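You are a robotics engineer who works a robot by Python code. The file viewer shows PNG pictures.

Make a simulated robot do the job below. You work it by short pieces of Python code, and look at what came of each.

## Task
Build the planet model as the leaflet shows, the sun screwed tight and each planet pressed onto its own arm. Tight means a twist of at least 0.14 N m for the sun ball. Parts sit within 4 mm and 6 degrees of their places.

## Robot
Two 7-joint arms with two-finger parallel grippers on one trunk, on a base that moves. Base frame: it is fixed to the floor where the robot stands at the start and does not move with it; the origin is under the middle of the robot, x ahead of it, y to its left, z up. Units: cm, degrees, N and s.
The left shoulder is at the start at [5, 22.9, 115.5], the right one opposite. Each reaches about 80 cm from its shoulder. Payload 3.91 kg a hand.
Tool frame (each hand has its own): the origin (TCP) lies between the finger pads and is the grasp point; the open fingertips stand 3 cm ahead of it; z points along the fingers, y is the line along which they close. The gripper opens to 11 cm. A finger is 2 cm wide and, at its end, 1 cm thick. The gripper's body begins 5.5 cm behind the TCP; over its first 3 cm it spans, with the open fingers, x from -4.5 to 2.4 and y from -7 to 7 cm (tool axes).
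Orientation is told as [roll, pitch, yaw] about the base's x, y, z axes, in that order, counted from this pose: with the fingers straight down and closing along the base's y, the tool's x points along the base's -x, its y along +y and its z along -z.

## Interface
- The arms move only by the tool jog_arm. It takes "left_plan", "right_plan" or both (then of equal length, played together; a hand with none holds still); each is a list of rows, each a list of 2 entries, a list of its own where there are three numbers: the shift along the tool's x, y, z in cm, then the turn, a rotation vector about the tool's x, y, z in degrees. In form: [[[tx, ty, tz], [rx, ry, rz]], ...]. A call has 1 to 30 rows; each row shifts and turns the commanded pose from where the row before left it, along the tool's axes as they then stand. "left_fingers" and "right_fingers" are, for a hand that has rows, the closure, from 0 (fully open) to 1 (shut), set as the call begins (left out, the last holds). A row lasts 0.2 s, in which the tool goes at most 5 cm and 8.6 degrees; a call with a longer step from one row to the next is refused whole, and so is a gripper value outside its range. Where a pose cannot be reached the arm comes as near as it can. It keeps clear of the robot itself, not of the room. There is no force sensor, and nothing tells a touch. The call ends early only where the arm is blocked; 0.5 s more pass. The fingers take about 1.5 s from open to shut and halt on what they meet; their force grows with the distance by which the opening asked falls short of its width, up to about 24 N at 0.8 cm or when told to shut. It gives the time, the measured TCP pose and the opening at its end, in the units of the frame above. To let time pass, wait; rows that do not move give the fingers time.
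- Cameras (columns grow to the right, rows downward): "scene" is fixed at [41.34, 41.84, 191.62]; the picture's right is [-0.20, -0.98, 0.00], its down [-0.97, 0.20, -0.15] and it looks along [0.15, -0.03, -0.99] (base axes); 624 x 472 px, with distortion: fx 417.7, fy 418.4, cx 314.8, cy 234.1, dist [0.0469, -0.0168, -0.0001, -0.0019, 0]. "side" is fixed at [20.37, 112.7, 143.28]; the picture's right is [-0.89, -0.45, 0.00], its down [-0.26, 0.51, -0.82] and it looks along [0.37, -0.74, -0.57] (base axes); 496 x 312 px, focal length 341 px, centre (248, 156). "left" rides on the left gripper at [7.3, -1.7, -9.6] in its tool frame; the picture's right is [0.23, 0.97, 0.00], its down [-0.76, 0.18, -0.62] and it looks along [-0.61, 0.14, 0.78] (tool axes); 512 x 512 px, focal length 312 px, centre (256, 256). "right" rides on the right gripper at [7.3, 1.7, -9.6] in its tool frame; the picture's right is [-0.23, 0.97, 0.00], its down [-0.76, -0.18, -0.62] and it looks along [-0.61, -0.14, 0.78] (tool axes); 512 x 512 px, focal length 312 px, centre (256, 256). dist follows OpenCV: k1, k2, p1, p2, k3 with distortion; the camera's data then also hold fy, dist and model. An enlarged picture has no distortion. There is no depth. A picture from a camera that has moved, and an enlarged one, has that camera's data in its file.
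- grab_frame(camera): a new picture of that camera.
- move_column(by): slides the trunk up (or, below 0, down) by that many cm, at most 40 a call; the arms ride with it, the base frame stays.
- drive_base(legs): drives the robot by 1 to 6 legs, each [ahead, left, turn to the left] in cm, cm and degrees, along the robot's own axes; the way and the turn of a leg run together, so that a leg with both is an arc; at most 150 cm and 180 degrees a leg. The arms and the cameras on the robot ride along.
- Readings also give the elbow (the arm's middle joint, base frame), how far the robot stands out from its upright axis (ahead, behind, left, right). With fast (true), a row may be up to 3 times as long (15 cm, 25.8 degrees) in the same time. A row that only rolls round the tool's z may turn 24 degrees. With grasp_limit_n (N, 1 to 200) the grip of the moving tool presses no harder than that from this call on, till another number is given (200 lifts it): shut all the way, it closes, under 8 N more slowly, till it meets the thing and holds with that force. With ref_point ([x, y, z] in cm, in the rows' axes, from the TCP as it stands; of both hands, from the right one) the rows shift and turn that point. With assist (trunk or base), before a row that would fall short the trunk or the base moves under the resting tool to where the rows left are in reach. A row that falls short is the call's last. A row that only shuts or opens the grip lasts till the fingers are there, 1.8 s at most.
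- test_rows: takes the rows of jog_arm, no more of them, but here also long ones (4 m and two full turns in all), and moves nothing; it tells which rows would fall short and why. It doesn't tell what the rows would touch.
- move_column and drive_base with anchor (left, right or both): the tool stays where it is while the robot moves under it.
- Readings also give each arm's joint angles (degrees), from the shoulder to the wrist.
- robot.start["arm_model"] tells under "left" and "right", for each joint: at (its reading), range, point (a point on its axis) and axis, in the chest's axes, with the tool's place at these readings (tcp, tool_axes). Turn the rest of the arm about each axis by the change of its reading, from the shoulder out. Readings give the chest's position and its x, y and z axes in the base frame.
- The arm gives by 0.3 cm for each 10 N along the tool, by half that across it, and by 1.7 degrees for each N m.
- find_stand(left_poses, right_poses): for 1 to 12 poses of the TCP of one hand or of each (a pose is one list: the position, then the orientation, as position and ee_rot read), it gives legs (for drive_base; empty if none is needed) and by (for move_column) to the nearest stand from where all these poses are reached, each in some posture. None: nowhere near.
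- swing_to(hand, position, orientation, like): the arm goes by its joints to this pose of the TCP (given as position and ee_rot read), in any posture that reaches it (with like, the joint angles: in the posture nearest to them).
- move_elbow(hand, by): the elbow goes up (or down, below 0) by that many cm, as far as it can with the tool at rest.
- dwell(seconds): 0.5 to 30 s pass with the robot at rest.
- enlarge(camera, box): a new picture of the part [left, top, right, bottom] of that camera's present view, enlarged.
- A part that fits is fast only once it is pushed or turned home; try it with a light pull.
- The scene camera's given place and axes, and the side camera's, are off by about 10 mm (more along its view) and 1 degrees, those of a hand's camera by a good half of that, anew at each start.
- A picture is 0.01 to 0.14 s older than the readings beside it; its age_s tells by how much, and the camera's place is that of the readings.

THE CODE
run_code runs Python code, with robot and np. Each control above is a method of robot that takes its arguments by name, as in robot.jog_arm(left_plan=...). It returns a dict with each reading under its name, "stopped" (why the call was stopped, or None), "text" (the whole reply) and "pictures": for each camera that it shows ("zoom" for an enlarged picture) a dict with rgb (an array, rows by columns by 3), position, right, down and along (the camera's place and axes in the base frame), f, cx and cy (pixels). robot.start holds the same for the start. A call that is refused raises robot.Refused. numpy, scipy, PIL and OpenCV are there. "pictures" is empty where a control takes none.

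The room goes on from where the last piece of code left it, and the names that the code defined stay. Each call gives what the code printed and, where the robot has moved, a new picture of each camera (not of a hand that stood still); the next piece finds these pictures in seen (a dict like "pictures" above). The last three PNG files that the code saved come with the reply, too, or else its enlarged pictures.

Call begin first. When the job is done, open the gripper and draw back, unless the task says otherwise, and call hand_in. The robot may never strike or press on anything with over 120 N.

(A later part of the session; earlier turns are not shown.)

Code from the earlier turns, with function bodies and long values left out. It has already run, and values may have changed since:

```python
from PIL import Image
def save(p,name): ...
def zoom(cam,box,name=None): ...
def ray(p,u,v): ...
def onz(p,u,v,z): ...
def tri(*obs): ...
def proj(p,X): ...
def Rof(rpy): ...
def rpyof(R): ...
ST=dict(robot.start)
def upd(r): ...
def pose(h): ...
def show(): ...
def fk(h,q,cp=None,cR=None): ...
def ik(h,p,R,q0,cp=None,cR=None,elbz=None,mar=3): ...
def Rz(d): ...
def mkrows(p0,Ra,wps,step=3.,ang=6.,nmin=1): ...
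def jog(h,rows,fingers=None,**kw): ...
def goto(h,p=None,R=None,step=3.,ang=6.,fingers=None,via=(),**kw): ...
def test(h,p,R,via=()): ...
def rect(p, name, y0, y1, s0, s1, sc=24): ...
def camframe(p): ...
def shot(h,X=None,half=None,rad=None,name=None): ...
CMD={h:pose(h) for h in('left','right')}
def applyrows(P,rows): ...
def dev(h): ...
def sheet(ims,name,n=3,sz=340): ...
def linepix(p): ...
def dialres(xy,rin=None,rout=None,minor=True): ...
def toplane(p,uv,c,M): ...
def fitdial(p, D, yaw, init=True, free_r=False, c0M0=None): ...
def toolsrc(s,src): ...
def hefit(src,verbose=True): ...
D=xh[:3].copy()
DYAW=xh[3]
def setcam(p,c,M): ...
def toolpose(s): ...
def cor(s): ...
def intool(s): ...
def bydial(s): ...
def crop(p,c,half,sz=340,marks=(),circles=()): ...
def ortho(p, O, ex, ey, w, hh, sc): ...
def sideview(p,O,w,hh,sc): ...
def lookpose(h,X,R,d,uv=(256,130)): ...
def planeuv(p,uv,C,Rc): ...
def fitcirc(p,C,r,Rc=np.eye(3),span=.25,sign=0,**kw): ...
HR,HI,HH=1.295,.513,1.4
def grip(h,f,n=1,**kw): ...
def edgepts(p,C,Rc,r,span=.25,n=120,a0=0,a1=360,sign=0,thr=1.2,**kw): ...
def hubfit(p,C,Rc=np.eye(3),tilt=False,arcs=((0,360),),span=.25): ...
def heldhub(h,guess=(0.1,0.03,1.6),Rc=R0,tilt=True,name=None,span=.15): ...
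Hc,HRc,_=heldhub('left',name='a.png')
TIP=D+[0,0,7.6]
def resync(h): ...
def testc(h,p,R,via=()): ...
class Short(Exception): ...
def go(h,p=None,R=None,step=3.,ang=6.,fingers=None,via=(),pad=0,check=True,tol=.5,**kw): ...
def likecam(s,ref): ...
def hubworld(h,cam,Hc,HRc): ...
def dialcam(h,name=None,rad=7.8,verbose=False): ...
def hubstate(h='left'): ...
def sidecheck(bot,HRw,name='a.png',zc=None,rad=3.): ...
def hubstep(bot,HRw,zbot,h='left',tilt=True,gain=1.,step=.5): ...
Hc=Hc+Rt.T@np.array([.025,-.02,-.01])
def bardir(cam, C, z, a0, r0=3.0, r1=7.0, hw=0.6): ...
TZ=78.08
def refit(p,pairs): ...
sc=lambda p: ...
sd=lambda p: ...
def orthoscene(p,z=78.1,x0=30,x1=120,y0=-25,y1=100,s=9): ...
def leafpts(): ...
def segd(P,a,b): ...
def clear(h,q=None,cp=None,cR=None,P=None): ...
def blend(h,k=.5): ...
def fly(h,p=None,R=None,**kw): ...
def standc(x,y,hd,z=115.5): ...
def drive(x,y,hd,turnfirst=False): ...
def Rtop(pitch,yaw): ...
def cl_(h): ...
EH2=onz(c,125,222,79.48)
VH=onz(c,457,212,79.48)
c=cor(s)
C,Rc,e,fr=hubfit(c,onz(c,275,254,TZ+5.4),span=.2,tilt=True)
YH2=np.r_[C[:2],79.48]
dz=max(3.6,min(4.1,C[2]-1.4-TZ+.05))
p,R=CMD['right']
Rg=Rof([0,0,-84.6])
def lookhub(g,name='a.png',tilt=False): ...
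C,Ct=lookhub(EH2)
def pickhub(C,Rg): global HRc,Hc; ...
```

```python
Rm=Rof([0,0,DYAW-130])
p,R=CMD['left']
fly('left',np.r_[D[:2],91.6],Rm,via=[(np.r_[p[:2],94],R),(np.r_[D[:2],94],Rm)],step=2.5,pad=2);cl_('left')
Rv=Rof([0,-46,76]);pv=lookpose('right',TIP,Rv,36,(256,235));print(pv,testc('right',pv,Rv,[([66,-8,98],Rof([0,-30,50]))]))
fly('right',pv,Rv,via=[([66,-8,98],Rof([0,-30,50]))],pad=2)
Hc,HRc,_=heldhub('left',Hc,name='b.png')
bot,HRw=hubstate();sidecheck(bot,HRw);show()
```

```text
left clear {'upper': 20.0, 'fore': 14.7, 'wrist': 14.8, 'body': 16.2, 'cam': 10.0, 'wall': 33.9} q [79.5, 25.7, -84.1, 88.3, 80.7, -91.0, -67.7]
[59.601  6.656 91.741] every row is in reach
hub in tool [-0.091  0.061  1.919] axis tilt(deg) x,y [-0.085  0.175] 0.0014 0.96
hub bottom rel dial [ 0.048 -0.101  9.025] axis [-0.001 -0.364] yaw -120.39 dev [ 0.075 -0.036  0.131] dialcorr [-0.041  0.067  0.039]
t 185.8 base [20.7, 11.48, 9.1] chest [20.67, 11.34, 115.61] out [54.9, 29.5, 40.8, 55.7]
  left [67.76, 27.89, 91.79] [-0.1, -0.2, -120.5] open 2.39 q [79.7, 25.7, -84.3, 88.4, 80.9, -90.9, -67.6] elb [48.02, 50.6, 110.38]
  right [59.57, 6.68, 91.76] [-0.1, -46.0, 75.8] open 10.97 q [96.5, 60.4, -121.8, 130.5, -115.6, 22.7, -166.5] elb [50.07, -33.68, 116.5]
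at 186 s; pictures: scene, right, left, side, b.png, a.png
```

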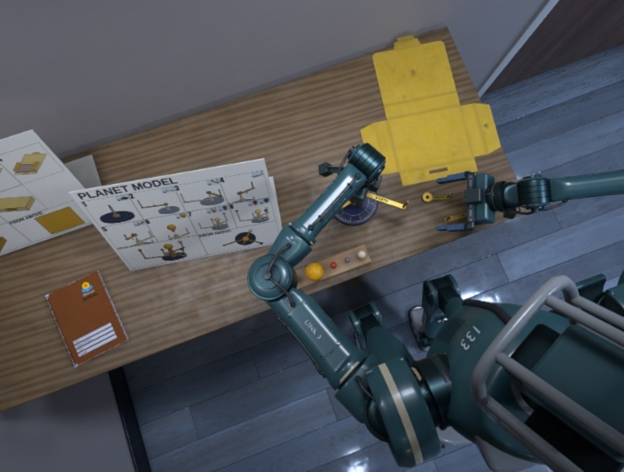

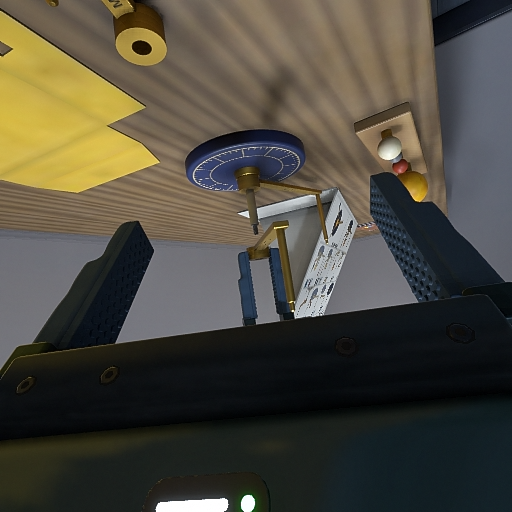

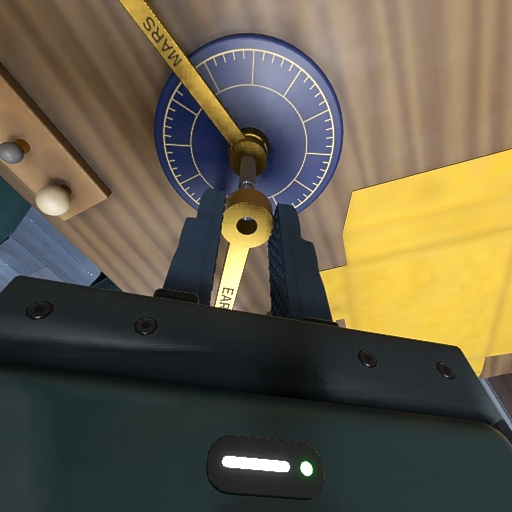

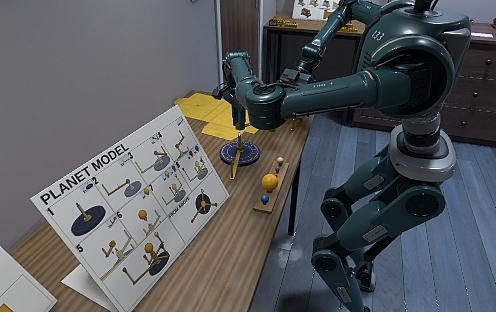

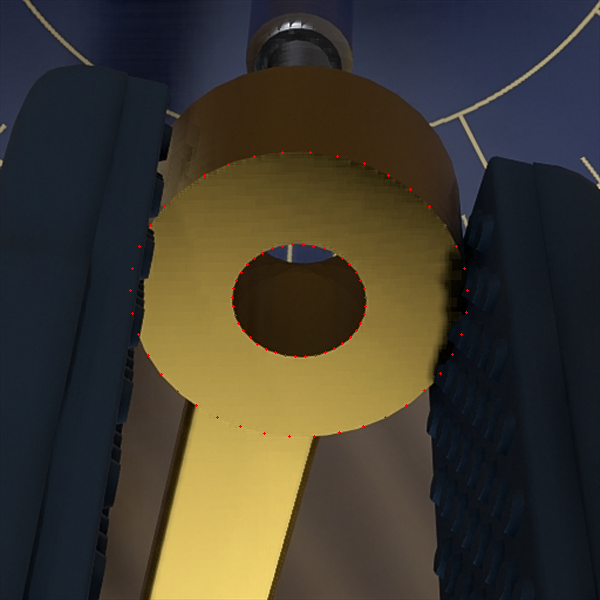

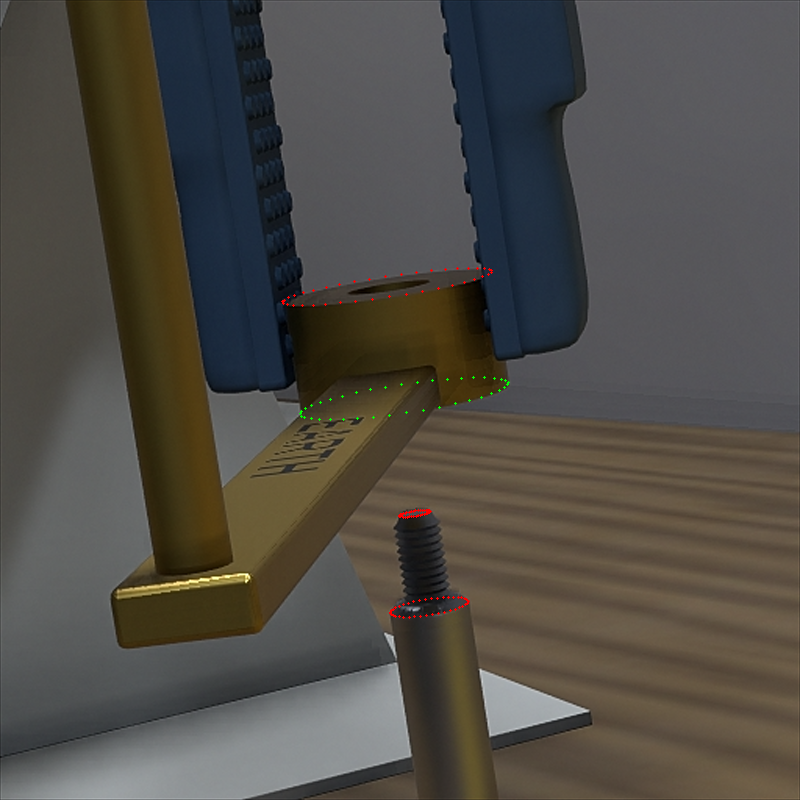

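```python
def feed(zend):
    global bot,HRw
    hubstep(bot,HRw,7.9);bot,HRw=hubstate()
    hubstep(bot,HRw,7.0,tilt=False,gain=.8);bot,HRw=hubstate()
    for z in(6.7,6.62,6.58,6.56):
        hubstep(bot,HRw,z,tilt=False,gain=.7);bot,HRw=hubstate()
        if np.linalg.norm(bot[:2]-D[:2])<.05: break
    zs=[6.2,5.7]+[z for z in(4.6,3.5) if z>zend+.5]+[zend+.25]
    for z in zs:
        hubstep(bot,HRw,z,tilt=False,gain=.6 if z>6 else 0,step=.2 if z>5.5 else .4);bot,HRw=hubstate()
        if bot[2]-D[2]>z+.2: print('held up');return False
    return True
ok=feed(2.2)
sidecheck(bot,HRw);heldhub('left',Hc);
cl=bydial(dialcam('left'));full=likecam(shot('left'),cl)
bd=bardir(full,D,bot[2]+.4,DYAW-130,3,7);print(bd,DYAW-130)
```

```text
hub bottom rel dial [-0.014  0.083  7.79 ] axis [ 0.04  -0.079] yaw -120.4 dev [-0.057  0.052  0.048] dialcorr [0.089 0.022 0.047]
hub bottom rel dial [-0.01   0.037  7.026] axis [0.157 0.323] yaw -120.33 dev [0.022 0.058 0.048] dialcorr [-0.054  0.101  0.047]
hub bottom rel dial [-0.022 -0.07   6.694] axis [0.173 0.129] yaw -120.37 dev [-0.025 -0.046  0.134] dialcorr [0.029 0.076 0.019]
hub bottom rel dial [-0.016  0.016  6.573] axis [0.136 0.224] yaw -120.38 dev [-0.041  0.105 -0.013] dialcorr [0.009 0.009 0.004]
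hub bottom rel dial [ 0.004 -0.006  6.189] axis [0.271 0.197] yaw -120.38 dev [0.05  0.085 0.03 ] dialcorr [-0.003  0.05  -0.015]
hub bottom rel dial [ 0.002 -0.004  5.758] axis [0.137 0.3  ] yaw -120.33 dev [-0.    -0.045  0.069] dialcorr [-0.072  0.057 -0.003]
hub bottom rel dial [0.007 0.002 4.505] axis [0.247 0.303] yaw -120.35 dev [-0.06   0.055 -0.092] dialcorr [0.012 0.009 0.056]
hub bottom rel dial [ 0.005 -0.009  3.547] axis [0.138 0.326] yaw -120.35 dev [-0.1    0.045  0.003] dialcorr [ 0.069  0.034 -0.02 ]
hub bottom rel dial [ 0.009 -0.002  2.351] axis [0.318 0.271] yaw -120.33 dev [-0.17  -0.045  0.07 ] dialcorr [ 0.041  0.038 -0.049]
hub in tool [-0.068  0.054  1.881] axis tilt(deg) x,y [-0.432  0.254] 0.0022 0.87
(np.float64(-121.73216536227933), np.float64(0.9600000000000001), np.float64(0.425)) -120.54987149931097
at 193 s; pictures: scene, left, side, a.png
```

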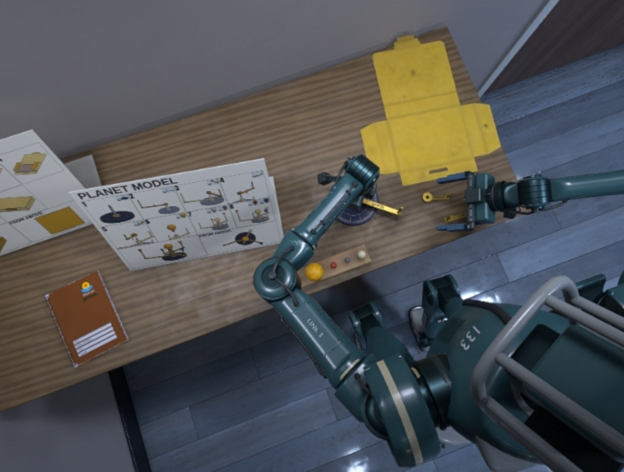

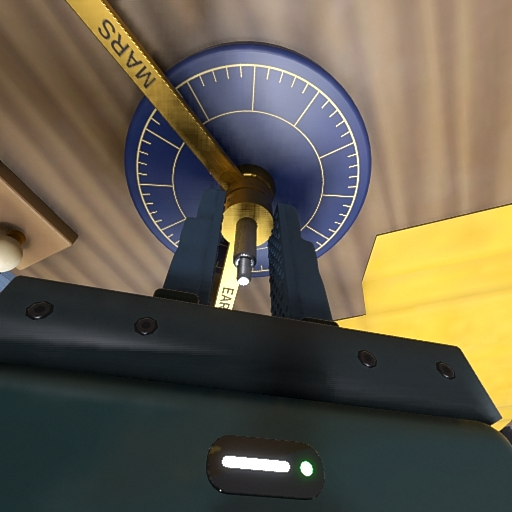

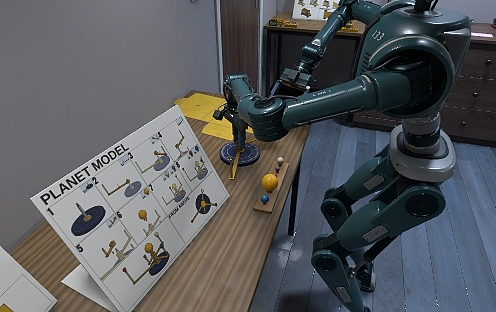

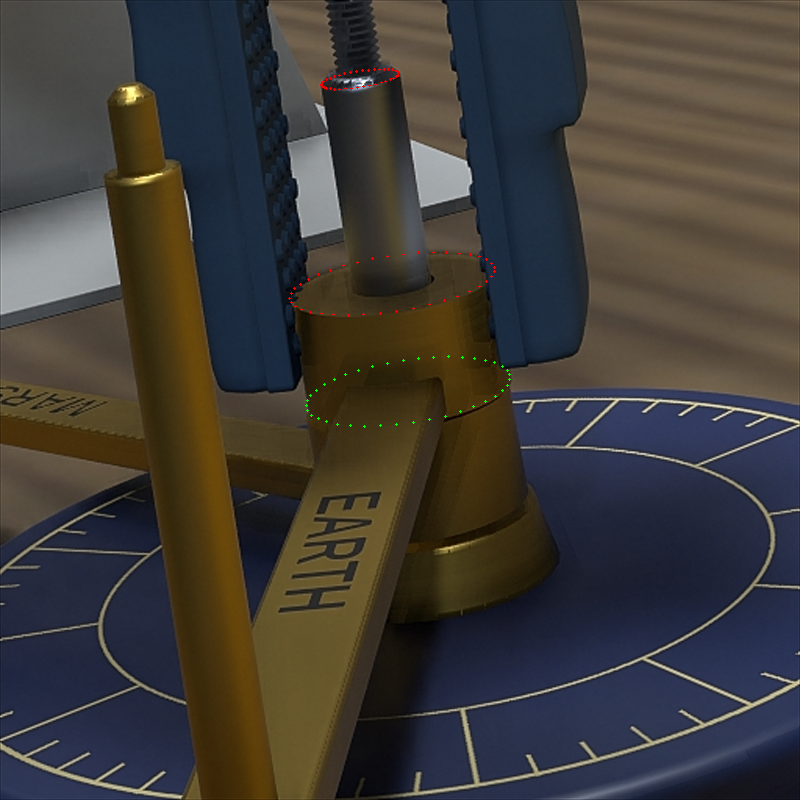

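```python
def seat(dz=.22,dyaw=0):
    p,R=CMD['left'];go('left',p+[0,0,-dz],Rz(dyaw)@R,step=.12,pad=1,check=False)
    hubstate()
    grip('left',.6,2)
    p,R=CMD['left'];fly('left',np.r_[p[:2],97],R,step=2,pad=1)
    cr=bydial(dialcam('right'));v=likecam(shot('right',D+[0,0,3.5],rad=6),cr)
    Image.fromarray(sideview(v,D+[0,0,3.5],8,9,100)).save('a.png')
    cl=bydial(dialcam('left',verbose=True));return likecam(shot('left'),cl)
full=seat()
print(bardir(full,D,D[2]+1.2,109.5,4,9),bardir(full,D,D[2]+2.6,-120.5,4,11))
```

```text
hub bottom rel dial [ 0.013 -0.007  2.205] axis [0.29  0.295] yaw -120.36 dev [-0.07   0.095 -0.06 ] dialcorr [-0.008 -0.015  0.066]
left dial fit 0.85 0.034 corr [ 0.059  0.02   0.012 -0.064 -0.153  0.203]
(np.float64(108.9524571625136), np.float64(1.1700000000000002), np.float64(1.0)) (np.float64(-121.07295779513082), np.float64(1.2600000000000002), np.float64(0.9428571428571428))
at 197 s; pictures: scene, left, side, a.png
```

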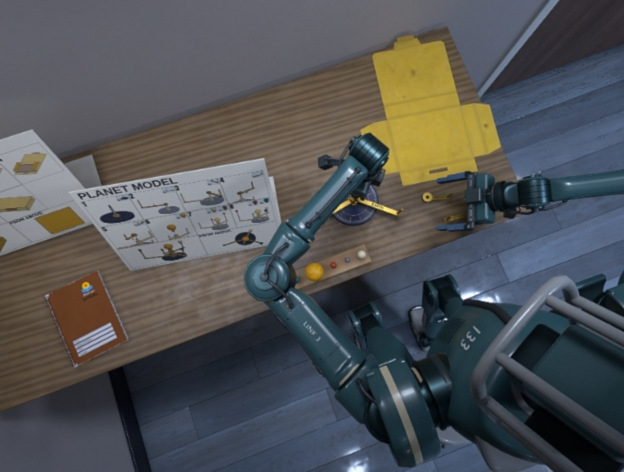

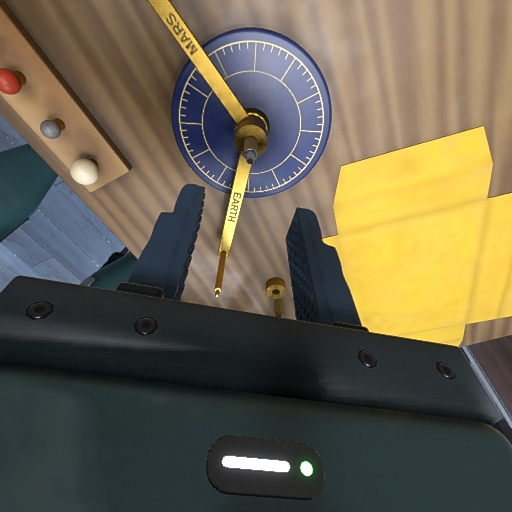

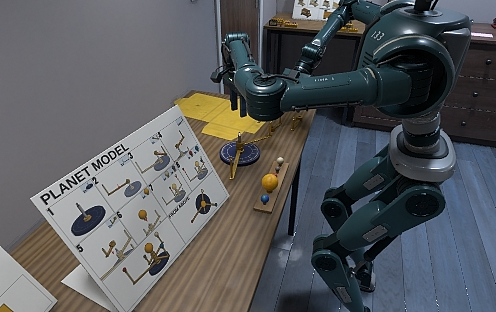

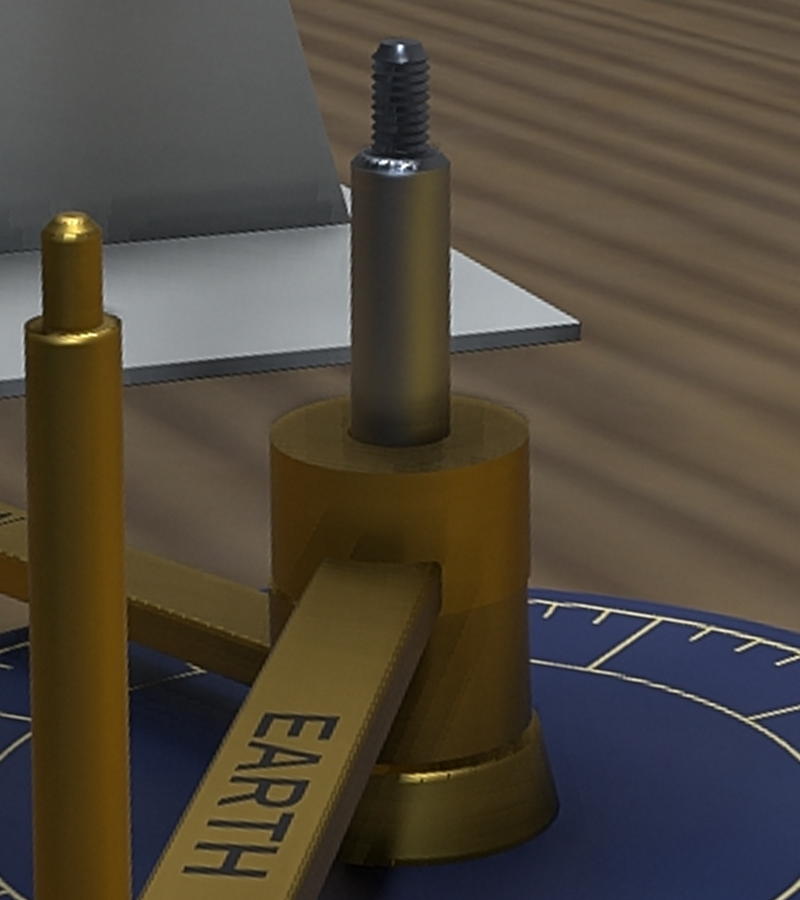

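```python
PARK=(np.array([66,-26,104.]),Rof([0,-15,20]))
fly('right',*PARK,via=[([64,-6,100],Rof([0,-30,55]))])
Rg=Rof([0,0,-85.9])
fly('left',np.r_[VH[:2],92],Rg,via=[([58.5,-3,97],Rg)],fingers=.6,pad=2);show()
C,Ct=lookhub(VH)
bd=bardir(cor(shot('left')),C,78.53,94.1,3,7);print(bd)
pickhub(C,Rof([0,0,bd[0]-180]))
```

```text
Traceback (most recent call last):
  File "code52", line 4, in <module>
    fly('left',np.r_[VH[:2],92],Rg,via=[([58.5,-3,97],Rg)],fingers=.6,pad=2);show()
    ~~~^^^^^^^^^^^^^^^^^^^^^^^^^^^^^^^^^^^^^^^^^^^^^^^^^^^^^^^^^^^^^^^^^^^^^
  File "code35", line 5, in fly
    kw.setdefault('tol',1.);kw.setdefault('pad',1);r=go(h,p,R,**kw);blend(h);return r
                                                     ~~^^^^^^^^^^^^
  File "code25", line 10, in go
    if 'every row' not in t: raise Short(t)
                             ^^^^^^^^^^^^^^
Short: left hand would fall short: row 2 (row 2: joint 2 at its end (1 is at the shoulder); short by 2.8 cm and 0.0 degrees; no clear posture reaches the last pose from here; it does with the base -7.1 cm ahead and -7.1 to the left; it does with the tool turned by [-10.0, -11.0, 0.0] degrees about the base axes; with assist the robot looks for a place from which the rows are in reach)
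at 200 s; pictures: scene, right, side
```

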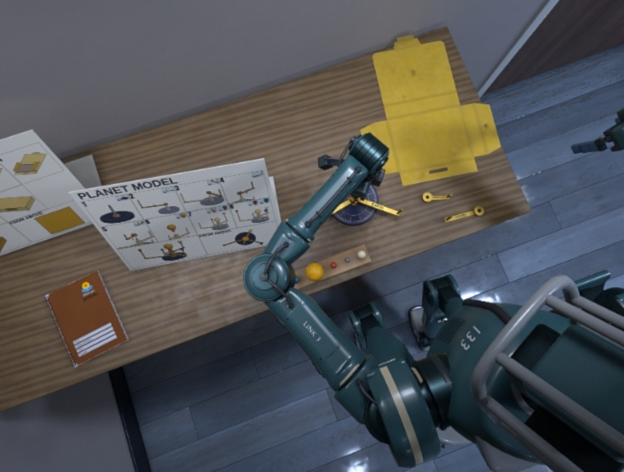

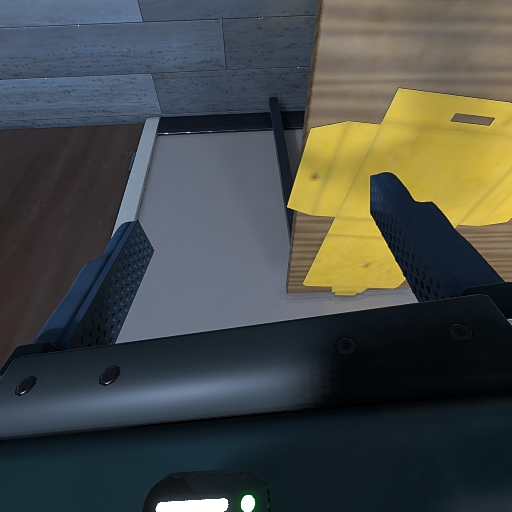

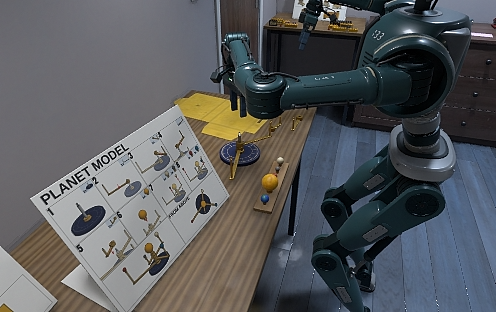

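```python
drive(19,8,-10)
fly('left',np.r_[VH[:2],92],Rg,via=[([58.5,-3,97],Rg)],fingers=.6,pad=2);show()
C,Ct=lookhub(VH)
bd=bardir(cor(shot('left')),C,78.53,94.1,3,7);print(bd)
pickhub(C,Rof([0,0,bd[0]-180]))
```

```text
t 202.2 base [19.01, 7.41, -10.2] chest [18.95, 7.85, 115.76] out [54.9, 29.5, 41.2, 59.7]
  left [68.76, 8.05, 97.1] [-0.2, -0.6, -139.7] open 4.4 q [84.8, 26.1, -82.3, 89.2, 85.8, -95.2, -67.1] elb [58.45, 35.84, 113.36]
  right [49.52, -42.18, 104.14] [0.0, -15.1, 1.1] open 10.97 q [107.4, 91.8, -94.2, 113.0, -88.0, 87.5, -169.7] elb [15.52, -46.53, 115.74]
t 205.0 base [19.01, 7.41, -10.2] chest [19.0, 7.83, 115.65] out [46.9, 29.5, 29.5, 59.7]
  left [58.04, -5.55, 91.96] [0.3, -0.1, -85.9] open 4.4 q [79.2, 4.4, -86.2, 88.6, 79.0, -92.6, 7.8] elb [58.16, 24.54, 109.89]
  right [49.49, -42.21, 104.14] [0.0, -15.0, 1.1] open 10.97 q [107.5, 91.7, -94.1, 113.0, -87.9, 87.7, -169.6] elb [15.47, -46.35, 115.87]
hub [58.042 -5.388 79.543] 0.0019 1.0 in tool [ 0.176 -0.091 12.378]
(np.float64(93.7984432657206), np.float64(1.2400000000000002), np.float64(0.975))
hub [58.039 -5.382 79.466] 0.002 1.0 in tool [0.016 0.065 4.952]
opening 2.42
hub in tool [-0.046  0.06   1.816] axis tilt(deg) x,y [0.305 0.323] 0.0011 1.0
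t 209.7 base [19.01, 7.41, -10.2] chest [18.98, 7.85, 115.67] out [46.7, 29.5, 29.5, 59.7]
  left [57.93, -5.48, 85.36] [0.1, 0.0, -86.4] open 2.42 q [73.1, 4.3, -91.1, 85.9, 73.2, -86.6, 5.9] elb [57.12, 24.4, 106.58]
  right [49.49, -42.22, 104.13] [0.0, -15.0, 1.1] open 10.97 q [107.3, 91.8, -94.2, 113.0, -88.0, 87.4, -169.7] elb [15.37, -46.54, 115.88]
at 210 s; pictures: scene, right, left, side, a.png, b.png
```

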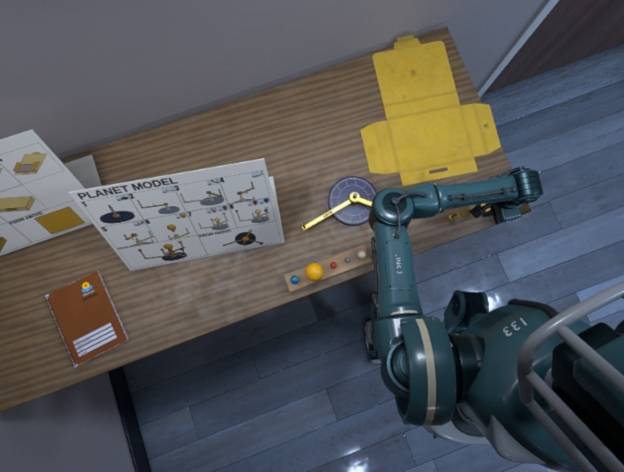

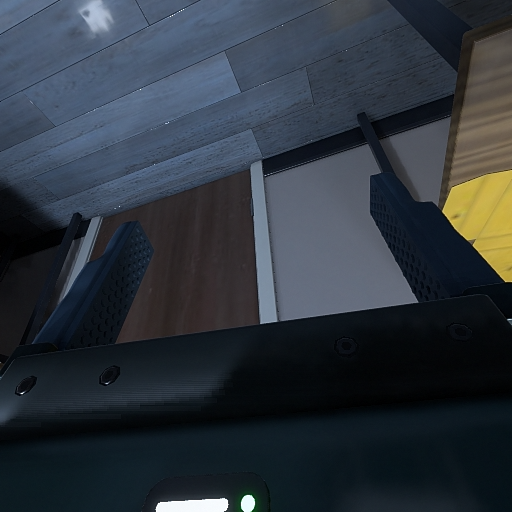

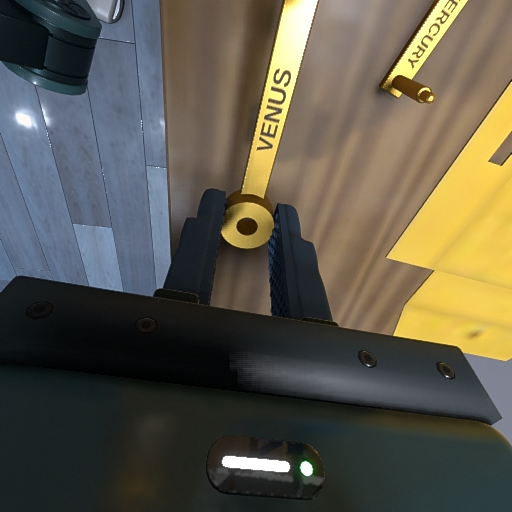

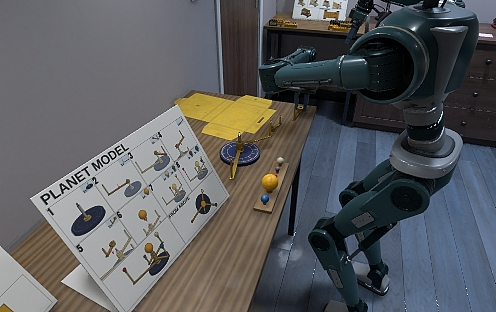

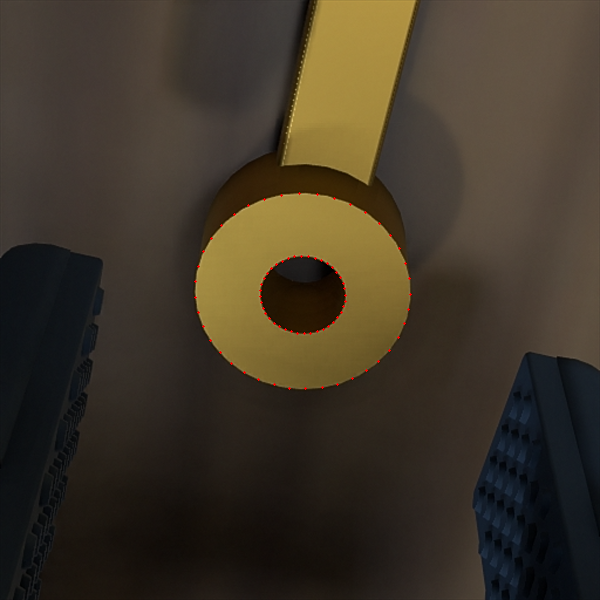

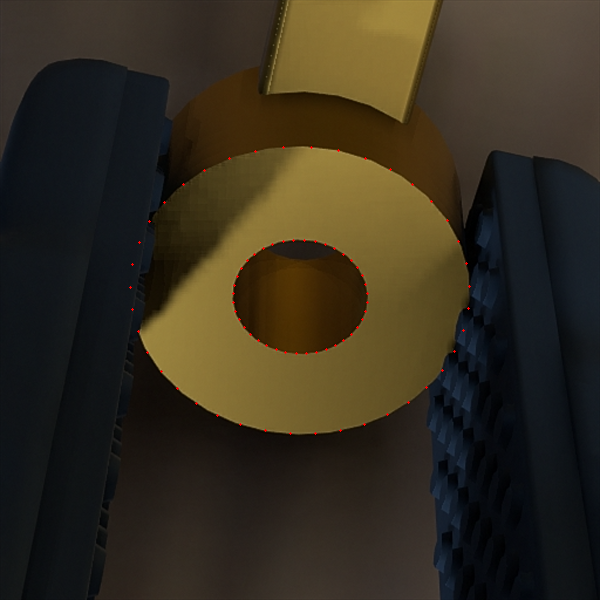

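```python
p,R=CMD['left'];fly('left',np.r_[p[:2],96],R,step=2)
drive(20.5,11,9.3)
Rm=Rof([0,0,DYAW-35-180])
fly('left',np.r_[D[:2],91.6],Rm,via=[([65,20,96],Rof([0,0,-135])),(np.r_[D[:2],95],Rm)],step=2.5,pad=2);cl_('left')
fly('right',pv,Rv,via=[([66,-8,100],Rof([0,-30,50]))],pad=2)
Hc,HRc,_=heldhub('left',Hc,name='b.png')
bot,HRw=hubstate();sidecheck(bot,HRw);show()
```

```text
t 213.6 base [20.51, 11.33, 9.3] chest [20.42, 11.47, 115.87] out [46.7, 29.5, 29.5, 59.7]
  left [61.67, 12.03, 96.13] [0.2, 0.0, -66.8] open 2.42 q [82.6, 4.5, -83.0, 90.0, 82.4, -96.4, 8.2] elb [51.89, 40.57, 112.27]
  right [65.92, -25.56, 104.11] [0.0, -15.0, 20.6] open 10.97 q [107.3, 91.8, -94.3, 113.0, -88.0, 87.5, -169.6] elb [35.12, -40.83, 116.15]
left clear {'upper': 20.6, 'fore': 15.2, 'wrist': 15.2, 'body': 12.9, 'cam': 19.7, 'wall': 34.3} q [81.2, 25.1, -87.6, 88.1, 82.0, -88.3, -152.4]
Traceback (most recent call last):
  File "code54", line 5, in <module>
    fly('right',pv,Rv,via=[([66,-8,100],Rof([0,-30,50]))],pad=2)
    ~~~^^^^^^^^^^^^^^^^^^^^^^^^^^^^^^^^^^^^^^^^^^^^^^^^^^^^^^^^^
  File "code35", line 5, in fly
    kw.setdefault('tol',1.);kw.setdefault('pad',1);r=go(h,p,R,**kw);blend(h);return r
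                                                     ~~^^^^^^^^^^^^
  File "code25", line 10, in go
    if 'every row' not in t: raise Short(t)
                             ^^^^^^^^^^^^^^
Short: right hand would fall short: row 2 (row 2: joint 7 at its end (1 is at the shoulder); short by 15.5 cm and 27.0 degrees; another posture of the arm reaches the last pose; with assist the robot looks for a place from which the rows are in reach)
at 220 s; pictures: scene, right, left, side
```

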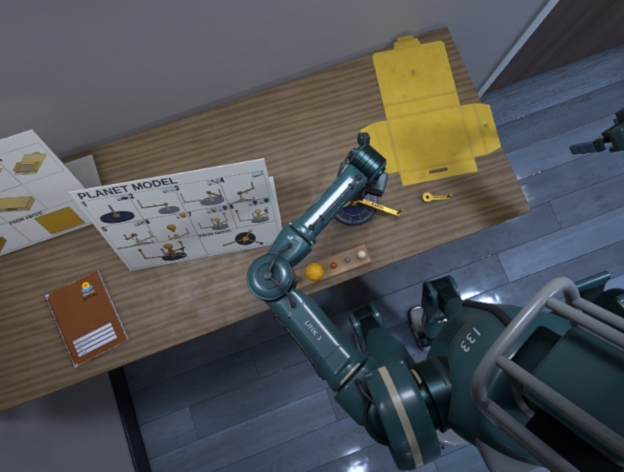

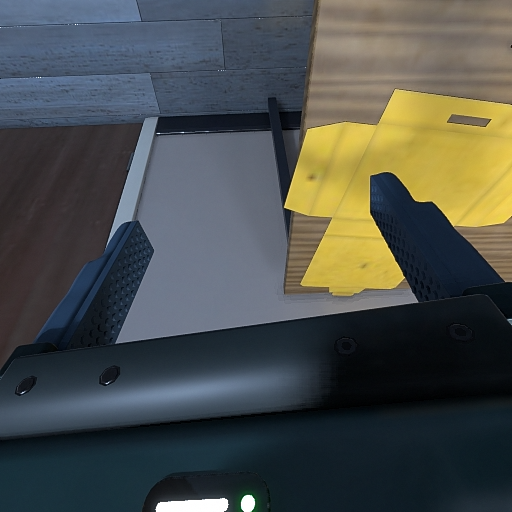

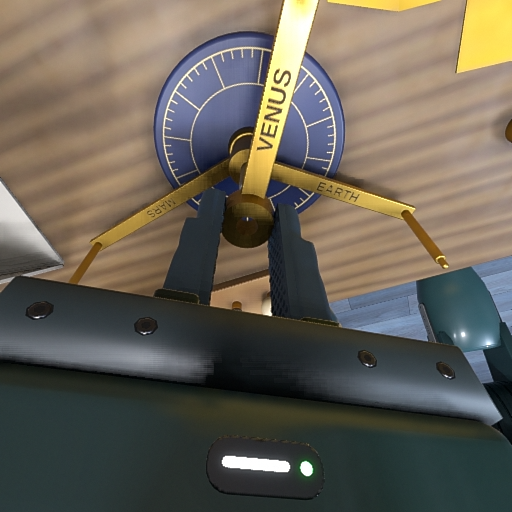

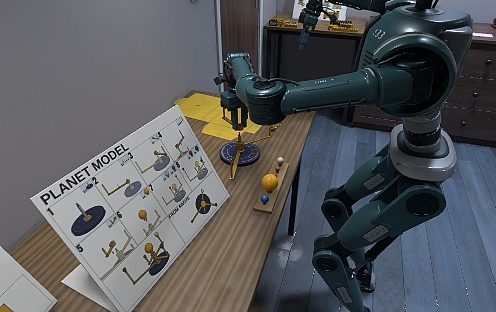

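```python
def toview():
    global Rv,pv
    for yaw in(74,70,66,62):
        Rv=Rof([0,-46,yaw]);pv=lookpose('right',TIP,Rv,36,(256,235))
        via=[([68,-8,101],Rof([0,-25,15])),([64,3,98],Rof([0,-42,45]))]
        t=testc('right',pv,Rv,via)
        if 'every row' in t: print(yaw,pv);fly('right',pv,Rv,via=via,pad=2);return
        print(yaw,t)
toview()
Hc,HRc,_=heldhub('left',Hc,name='b.png')
bot,HRw=hubstate();sidecheck(bot,HRw);show()
```

```text
74 [58.864  6.948 91.741]
hub in tool [-0.045  0.061  1.819] axis tilt(deg) x,y [0.075 0.264] 0.0031 0.98
hub bottom rel dial [-0.18  -0.064  8.907] axis [-0.378 -0.305] yaw 154.6 dev [-0.045 -0.111 -0.016] dialcorr [0.087 0.011 0.038]
t 223.8 base [20.51, 11.33, 9.3] chest [20.4, 11.4, 115.98] out [58.6, 29.5, 40.4, 56.0]
  left [67.48, 27.79, 91.55] [0.0, 0.0, 154.2] open 2.42 q [80.9, 25.1, -87.1, 88.0, 81.7, -88.7, -152.4] elb [48.06, 50.35, 111.5]
  right [58.92, 6.98, 91.76] [0.3, -46.2, 73.9] open 10.97 q [83.4, 63.1, -108.4, 131.7, -119.4, 28.7, -165.7] elb [48.98, -34.38, 113.66]
at 224 s; pictures: scene, right, side, b.png, a.png
```

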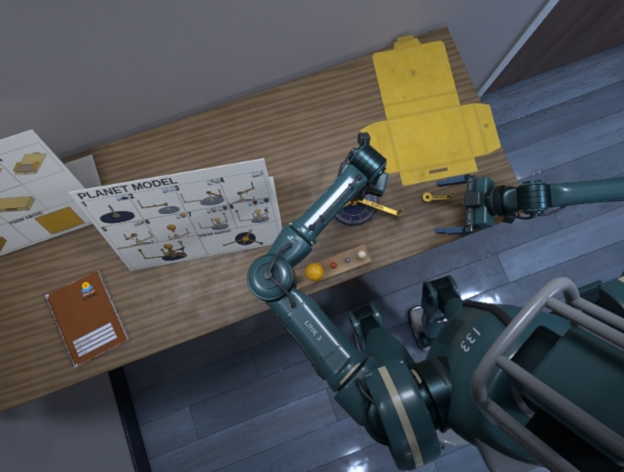

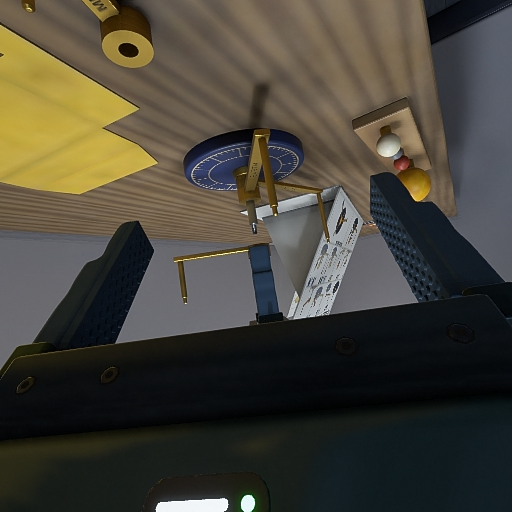

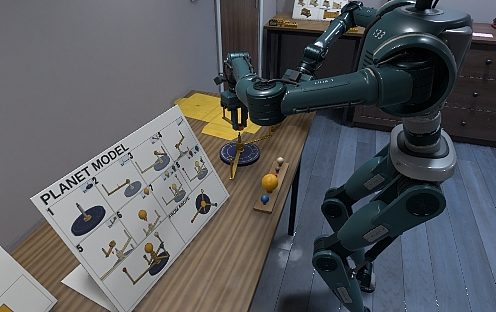

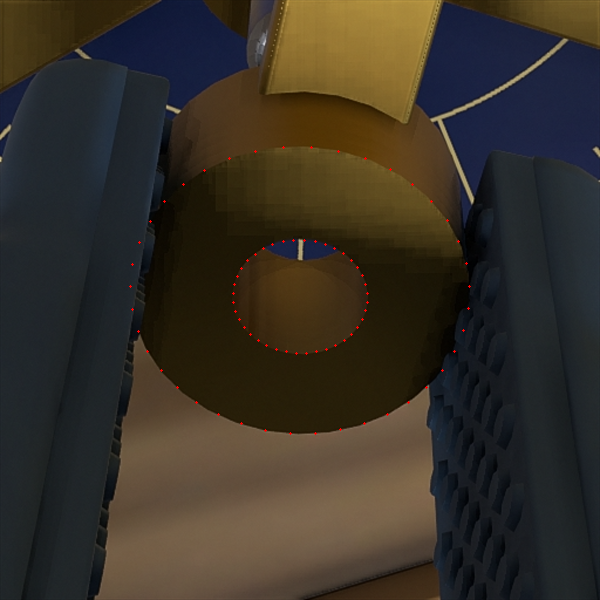

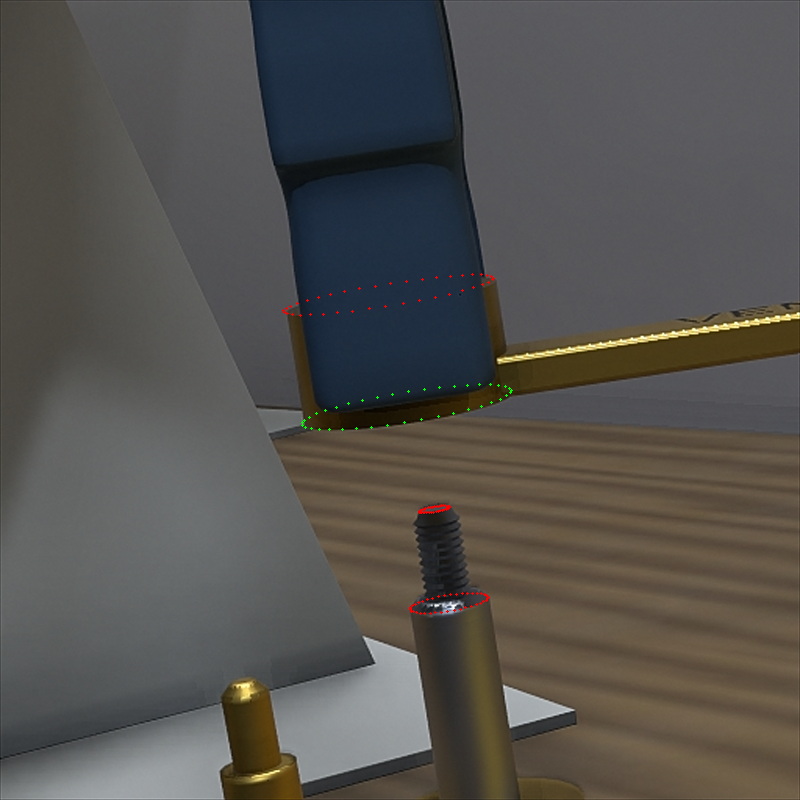

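```python
ok=feed(3.62)
sidecheck(bot,HRw,name='b.png');heldhub('left',Hc);
cl=bydial(dialcam('left'));full=likecam(shot('left'),cl)
bd=bardir(full,D,bot[2]+.45,DYAW-35,3,7);print(bd,DYAW-35)
if ok:
    full=seat(bot[2]-D[2]-3.55,np.clip(DYAW-35-bd[0],-1,1))
    print(bardir(full,D,D[2]+1.25,109.5,4,9),bardir(full,D,D[2]+2.65,-120.5,4,11),bardir(full,D,D[2]+4.05,-25.5,3,7.5))
```

```text
hub bottom rel dial [ 0.046 -0.012  7.897] axis [ 0.202 -0.037] yaw 154.32 dev [-0.177 -0.082  0.092] dialcorr [0.153 0.009 0.011]
hub bottom rel dial [ 0.073 -0.032  6.992] axis [ 0.021 -0.013] yaw 154.32 dev [ 0.02  -0.171  0.059] dialcorr [0.081 0.051 0.031]
hub bottom rel dial [0.006 0.108 6.708] axis [ 0.13  -0.061] yaw 154.38 dev [-0.149  0.147  0.051] dialcorr [ 0.142 -0.008 -0.048]
hub bottom rel dial [ 0.078 -0.027  6.584] axis [ 0.123 -0.063] yaw 154.31 dev [-0.055 -0.018  0.04 ] dialcorr [ 0.103  0.002 -0.039]
hub bottom rel dial [-0.027  0.002  6.585] axis [ 0.019 -0.082] yaw 154.42 dev [-0.091 -0.037  0.033] dialcorr [ 0.134  0.024 -0.006]
hub bottom rel dial [ 0.036 -0.025  6.192] axis [0.109 0.003] yaw 154.33 dev [-0.017 -0.165  0.009] dialcorr [0.141 0.067 0.038]
hub bottom rel dial [ 0.03  -0.03   5.741] axis [ 0.034 -0.05 ] yaw 154.36 dev [ 0.113 -0.025  0.15 ] dialcorr [0.032 0.075 0.016]
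hub bottom rel dial [ 0.005 -0.029  4.644] axis [ 0.121 -0.08 ] yaw 154.39 dev [ 0.043 -0.045  0.121] dialcorr [ 0.05   0.019 -0.033]
hub bottom rel dial [ 0.004 -0.019  3.868] axis [-0.019  0.023] yaw 154.38 dev [0.093 0.035 0.155] dialcorr [ 0.024  0.072 -0.015]
hub in tool [-0.05  0.06  1.83] axis tilt(deg) x,y [-0.038  0.198] 0.0033 0.77
(np.float64(-25.549871499310974), np.float64(1.1800000000000002), np.float64(1.0)) -25.549871499310974
hub bottom rel dial [ 0.01  -0.007  3.606] axis [ 0.326 -0.047] yaw 154.33 dev [ 0.063 -0.085  0.163] dialcorr [0.062 0.128 0.044]
left dial fit 0.84 0.035 corr [ 0.108  0.018 -0.113 -0.086 -0.107  0.118]
(np.float64(108.62637775802818), np.float64(1.1800000000000002), np.float64(1.0)) (np.float64(-120.71897364614298), np.float64(1.2000000000000002), np.float64(1.0)) (np.float64(-25.5), np.float64(1.2599999999999998), np.float64(1.0))
at 234 s; pictures: scene, left, side, b.png, a.png
```

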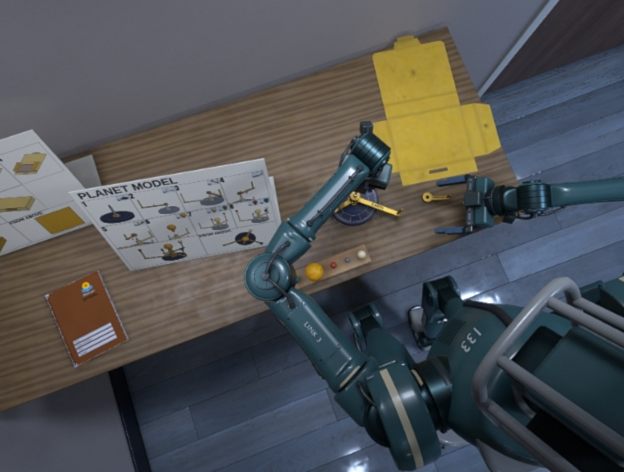

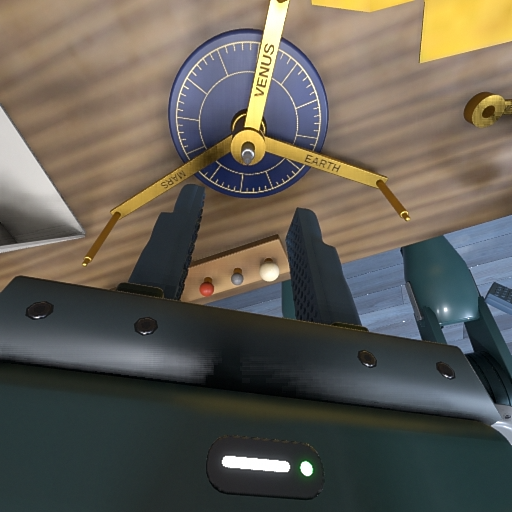

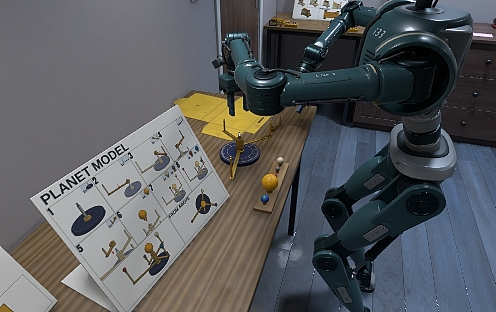

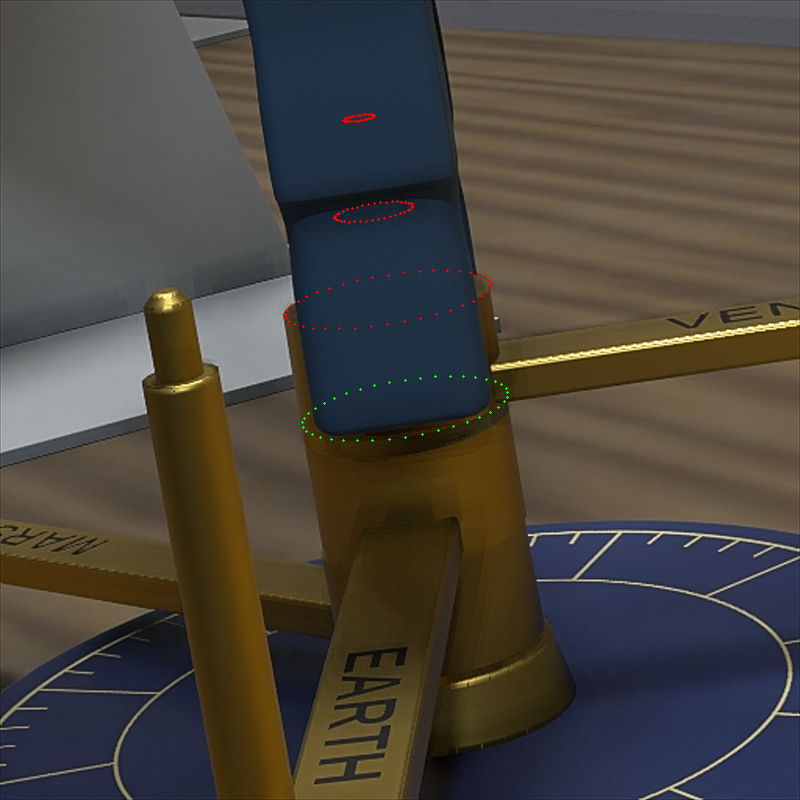

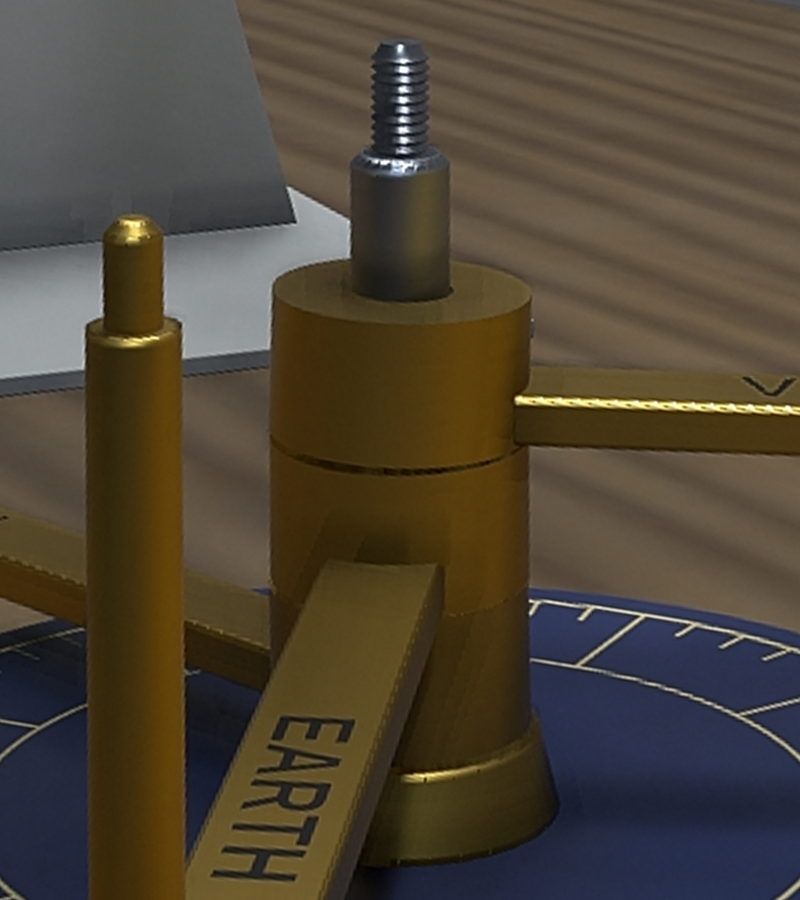

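```python
def park():
    fly('right',[68,-20,104],Rof([0,-20,5]),via=[([63,3,98],Rof([0,-42,45])),([68,-8,101],Rof([0,-25,15]))])
park()
Rg=Rof([0,0,-99])
fly('left',np.r_[YH2[:2],93],Rg,via=[(np.r_[YH2[:2],97],Rg)],fingers=.6,pad=2);show()
C,Ct=lookhub(YH2)
bd=bardir(cor(shot('left')),C,78.53,-99,1.8,4.5);print(bd)
Rg=Rof([0,0,np.clip(bd[0],-104,-95)])
pickhub(C,Rg)
```

```text
t 242.8 base [20.51, 11.33, 9.3] chest [20.51, 11.45, 115.81] out [48.9, 29.5, 29.5, 59.8]
  left [64.42, 7.58, 92.95] [-0.2, -0.1, -98.9] open 4.4 q [79.8, -5.4, -84.5, 74.5, 78.7, -93.4, -29.3] elb [52.22, 34.85, 110.59]
  right [67.72, -20.01, 104.07] [-0.1, -20.3, 4.8] open 10.97 q [96.3, 85.0, -84.8, 119.7, -96.7, 84.1, -140.5] elb [38.84, -39.81, 116.58]
hub [64.504  7.536 79.453] 0.0016 1.0 in tool [ 0.082  0.076 13.497]
(np.float64(-99.4842857554082), np.float64(1.12), np.float64(0.8888888888888888))
hub [64.464  7.521 79.473] 0.002 1.0 in tool [ 0.03  -0.115  5.03 ]
opening 2.42
hub in tool [-0.119  0.061  1.74 ] axis tilt(deg) x,y [-0.416  0.388] 0.0015 0.98
t 247.7 base [20.51, 11.33, 9.3] chest [20.5, 11.37, 115.93] out [48.7, 29.5, 29.5, 59.8]
  left [64.44, 7.56, 85.26] [0.2, -0.1, -99.5] open 2.42 q [72.5, -5.7, -89.8, 71.2, 72.7, -86.1, -31.5] elb [51.34, 34.49, 106.87]
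  right [67.72, -20.01, 104.06] [-0.1, -20.3, 4.8] open 10.97 q [96.2, 85.1, -84.9, 119.8, -96.8, 83.9, -140.5] elb [38.76, -39.97, 116.56]
at 248 s; pictures: scene, right, left, side, a.png, b.png
```

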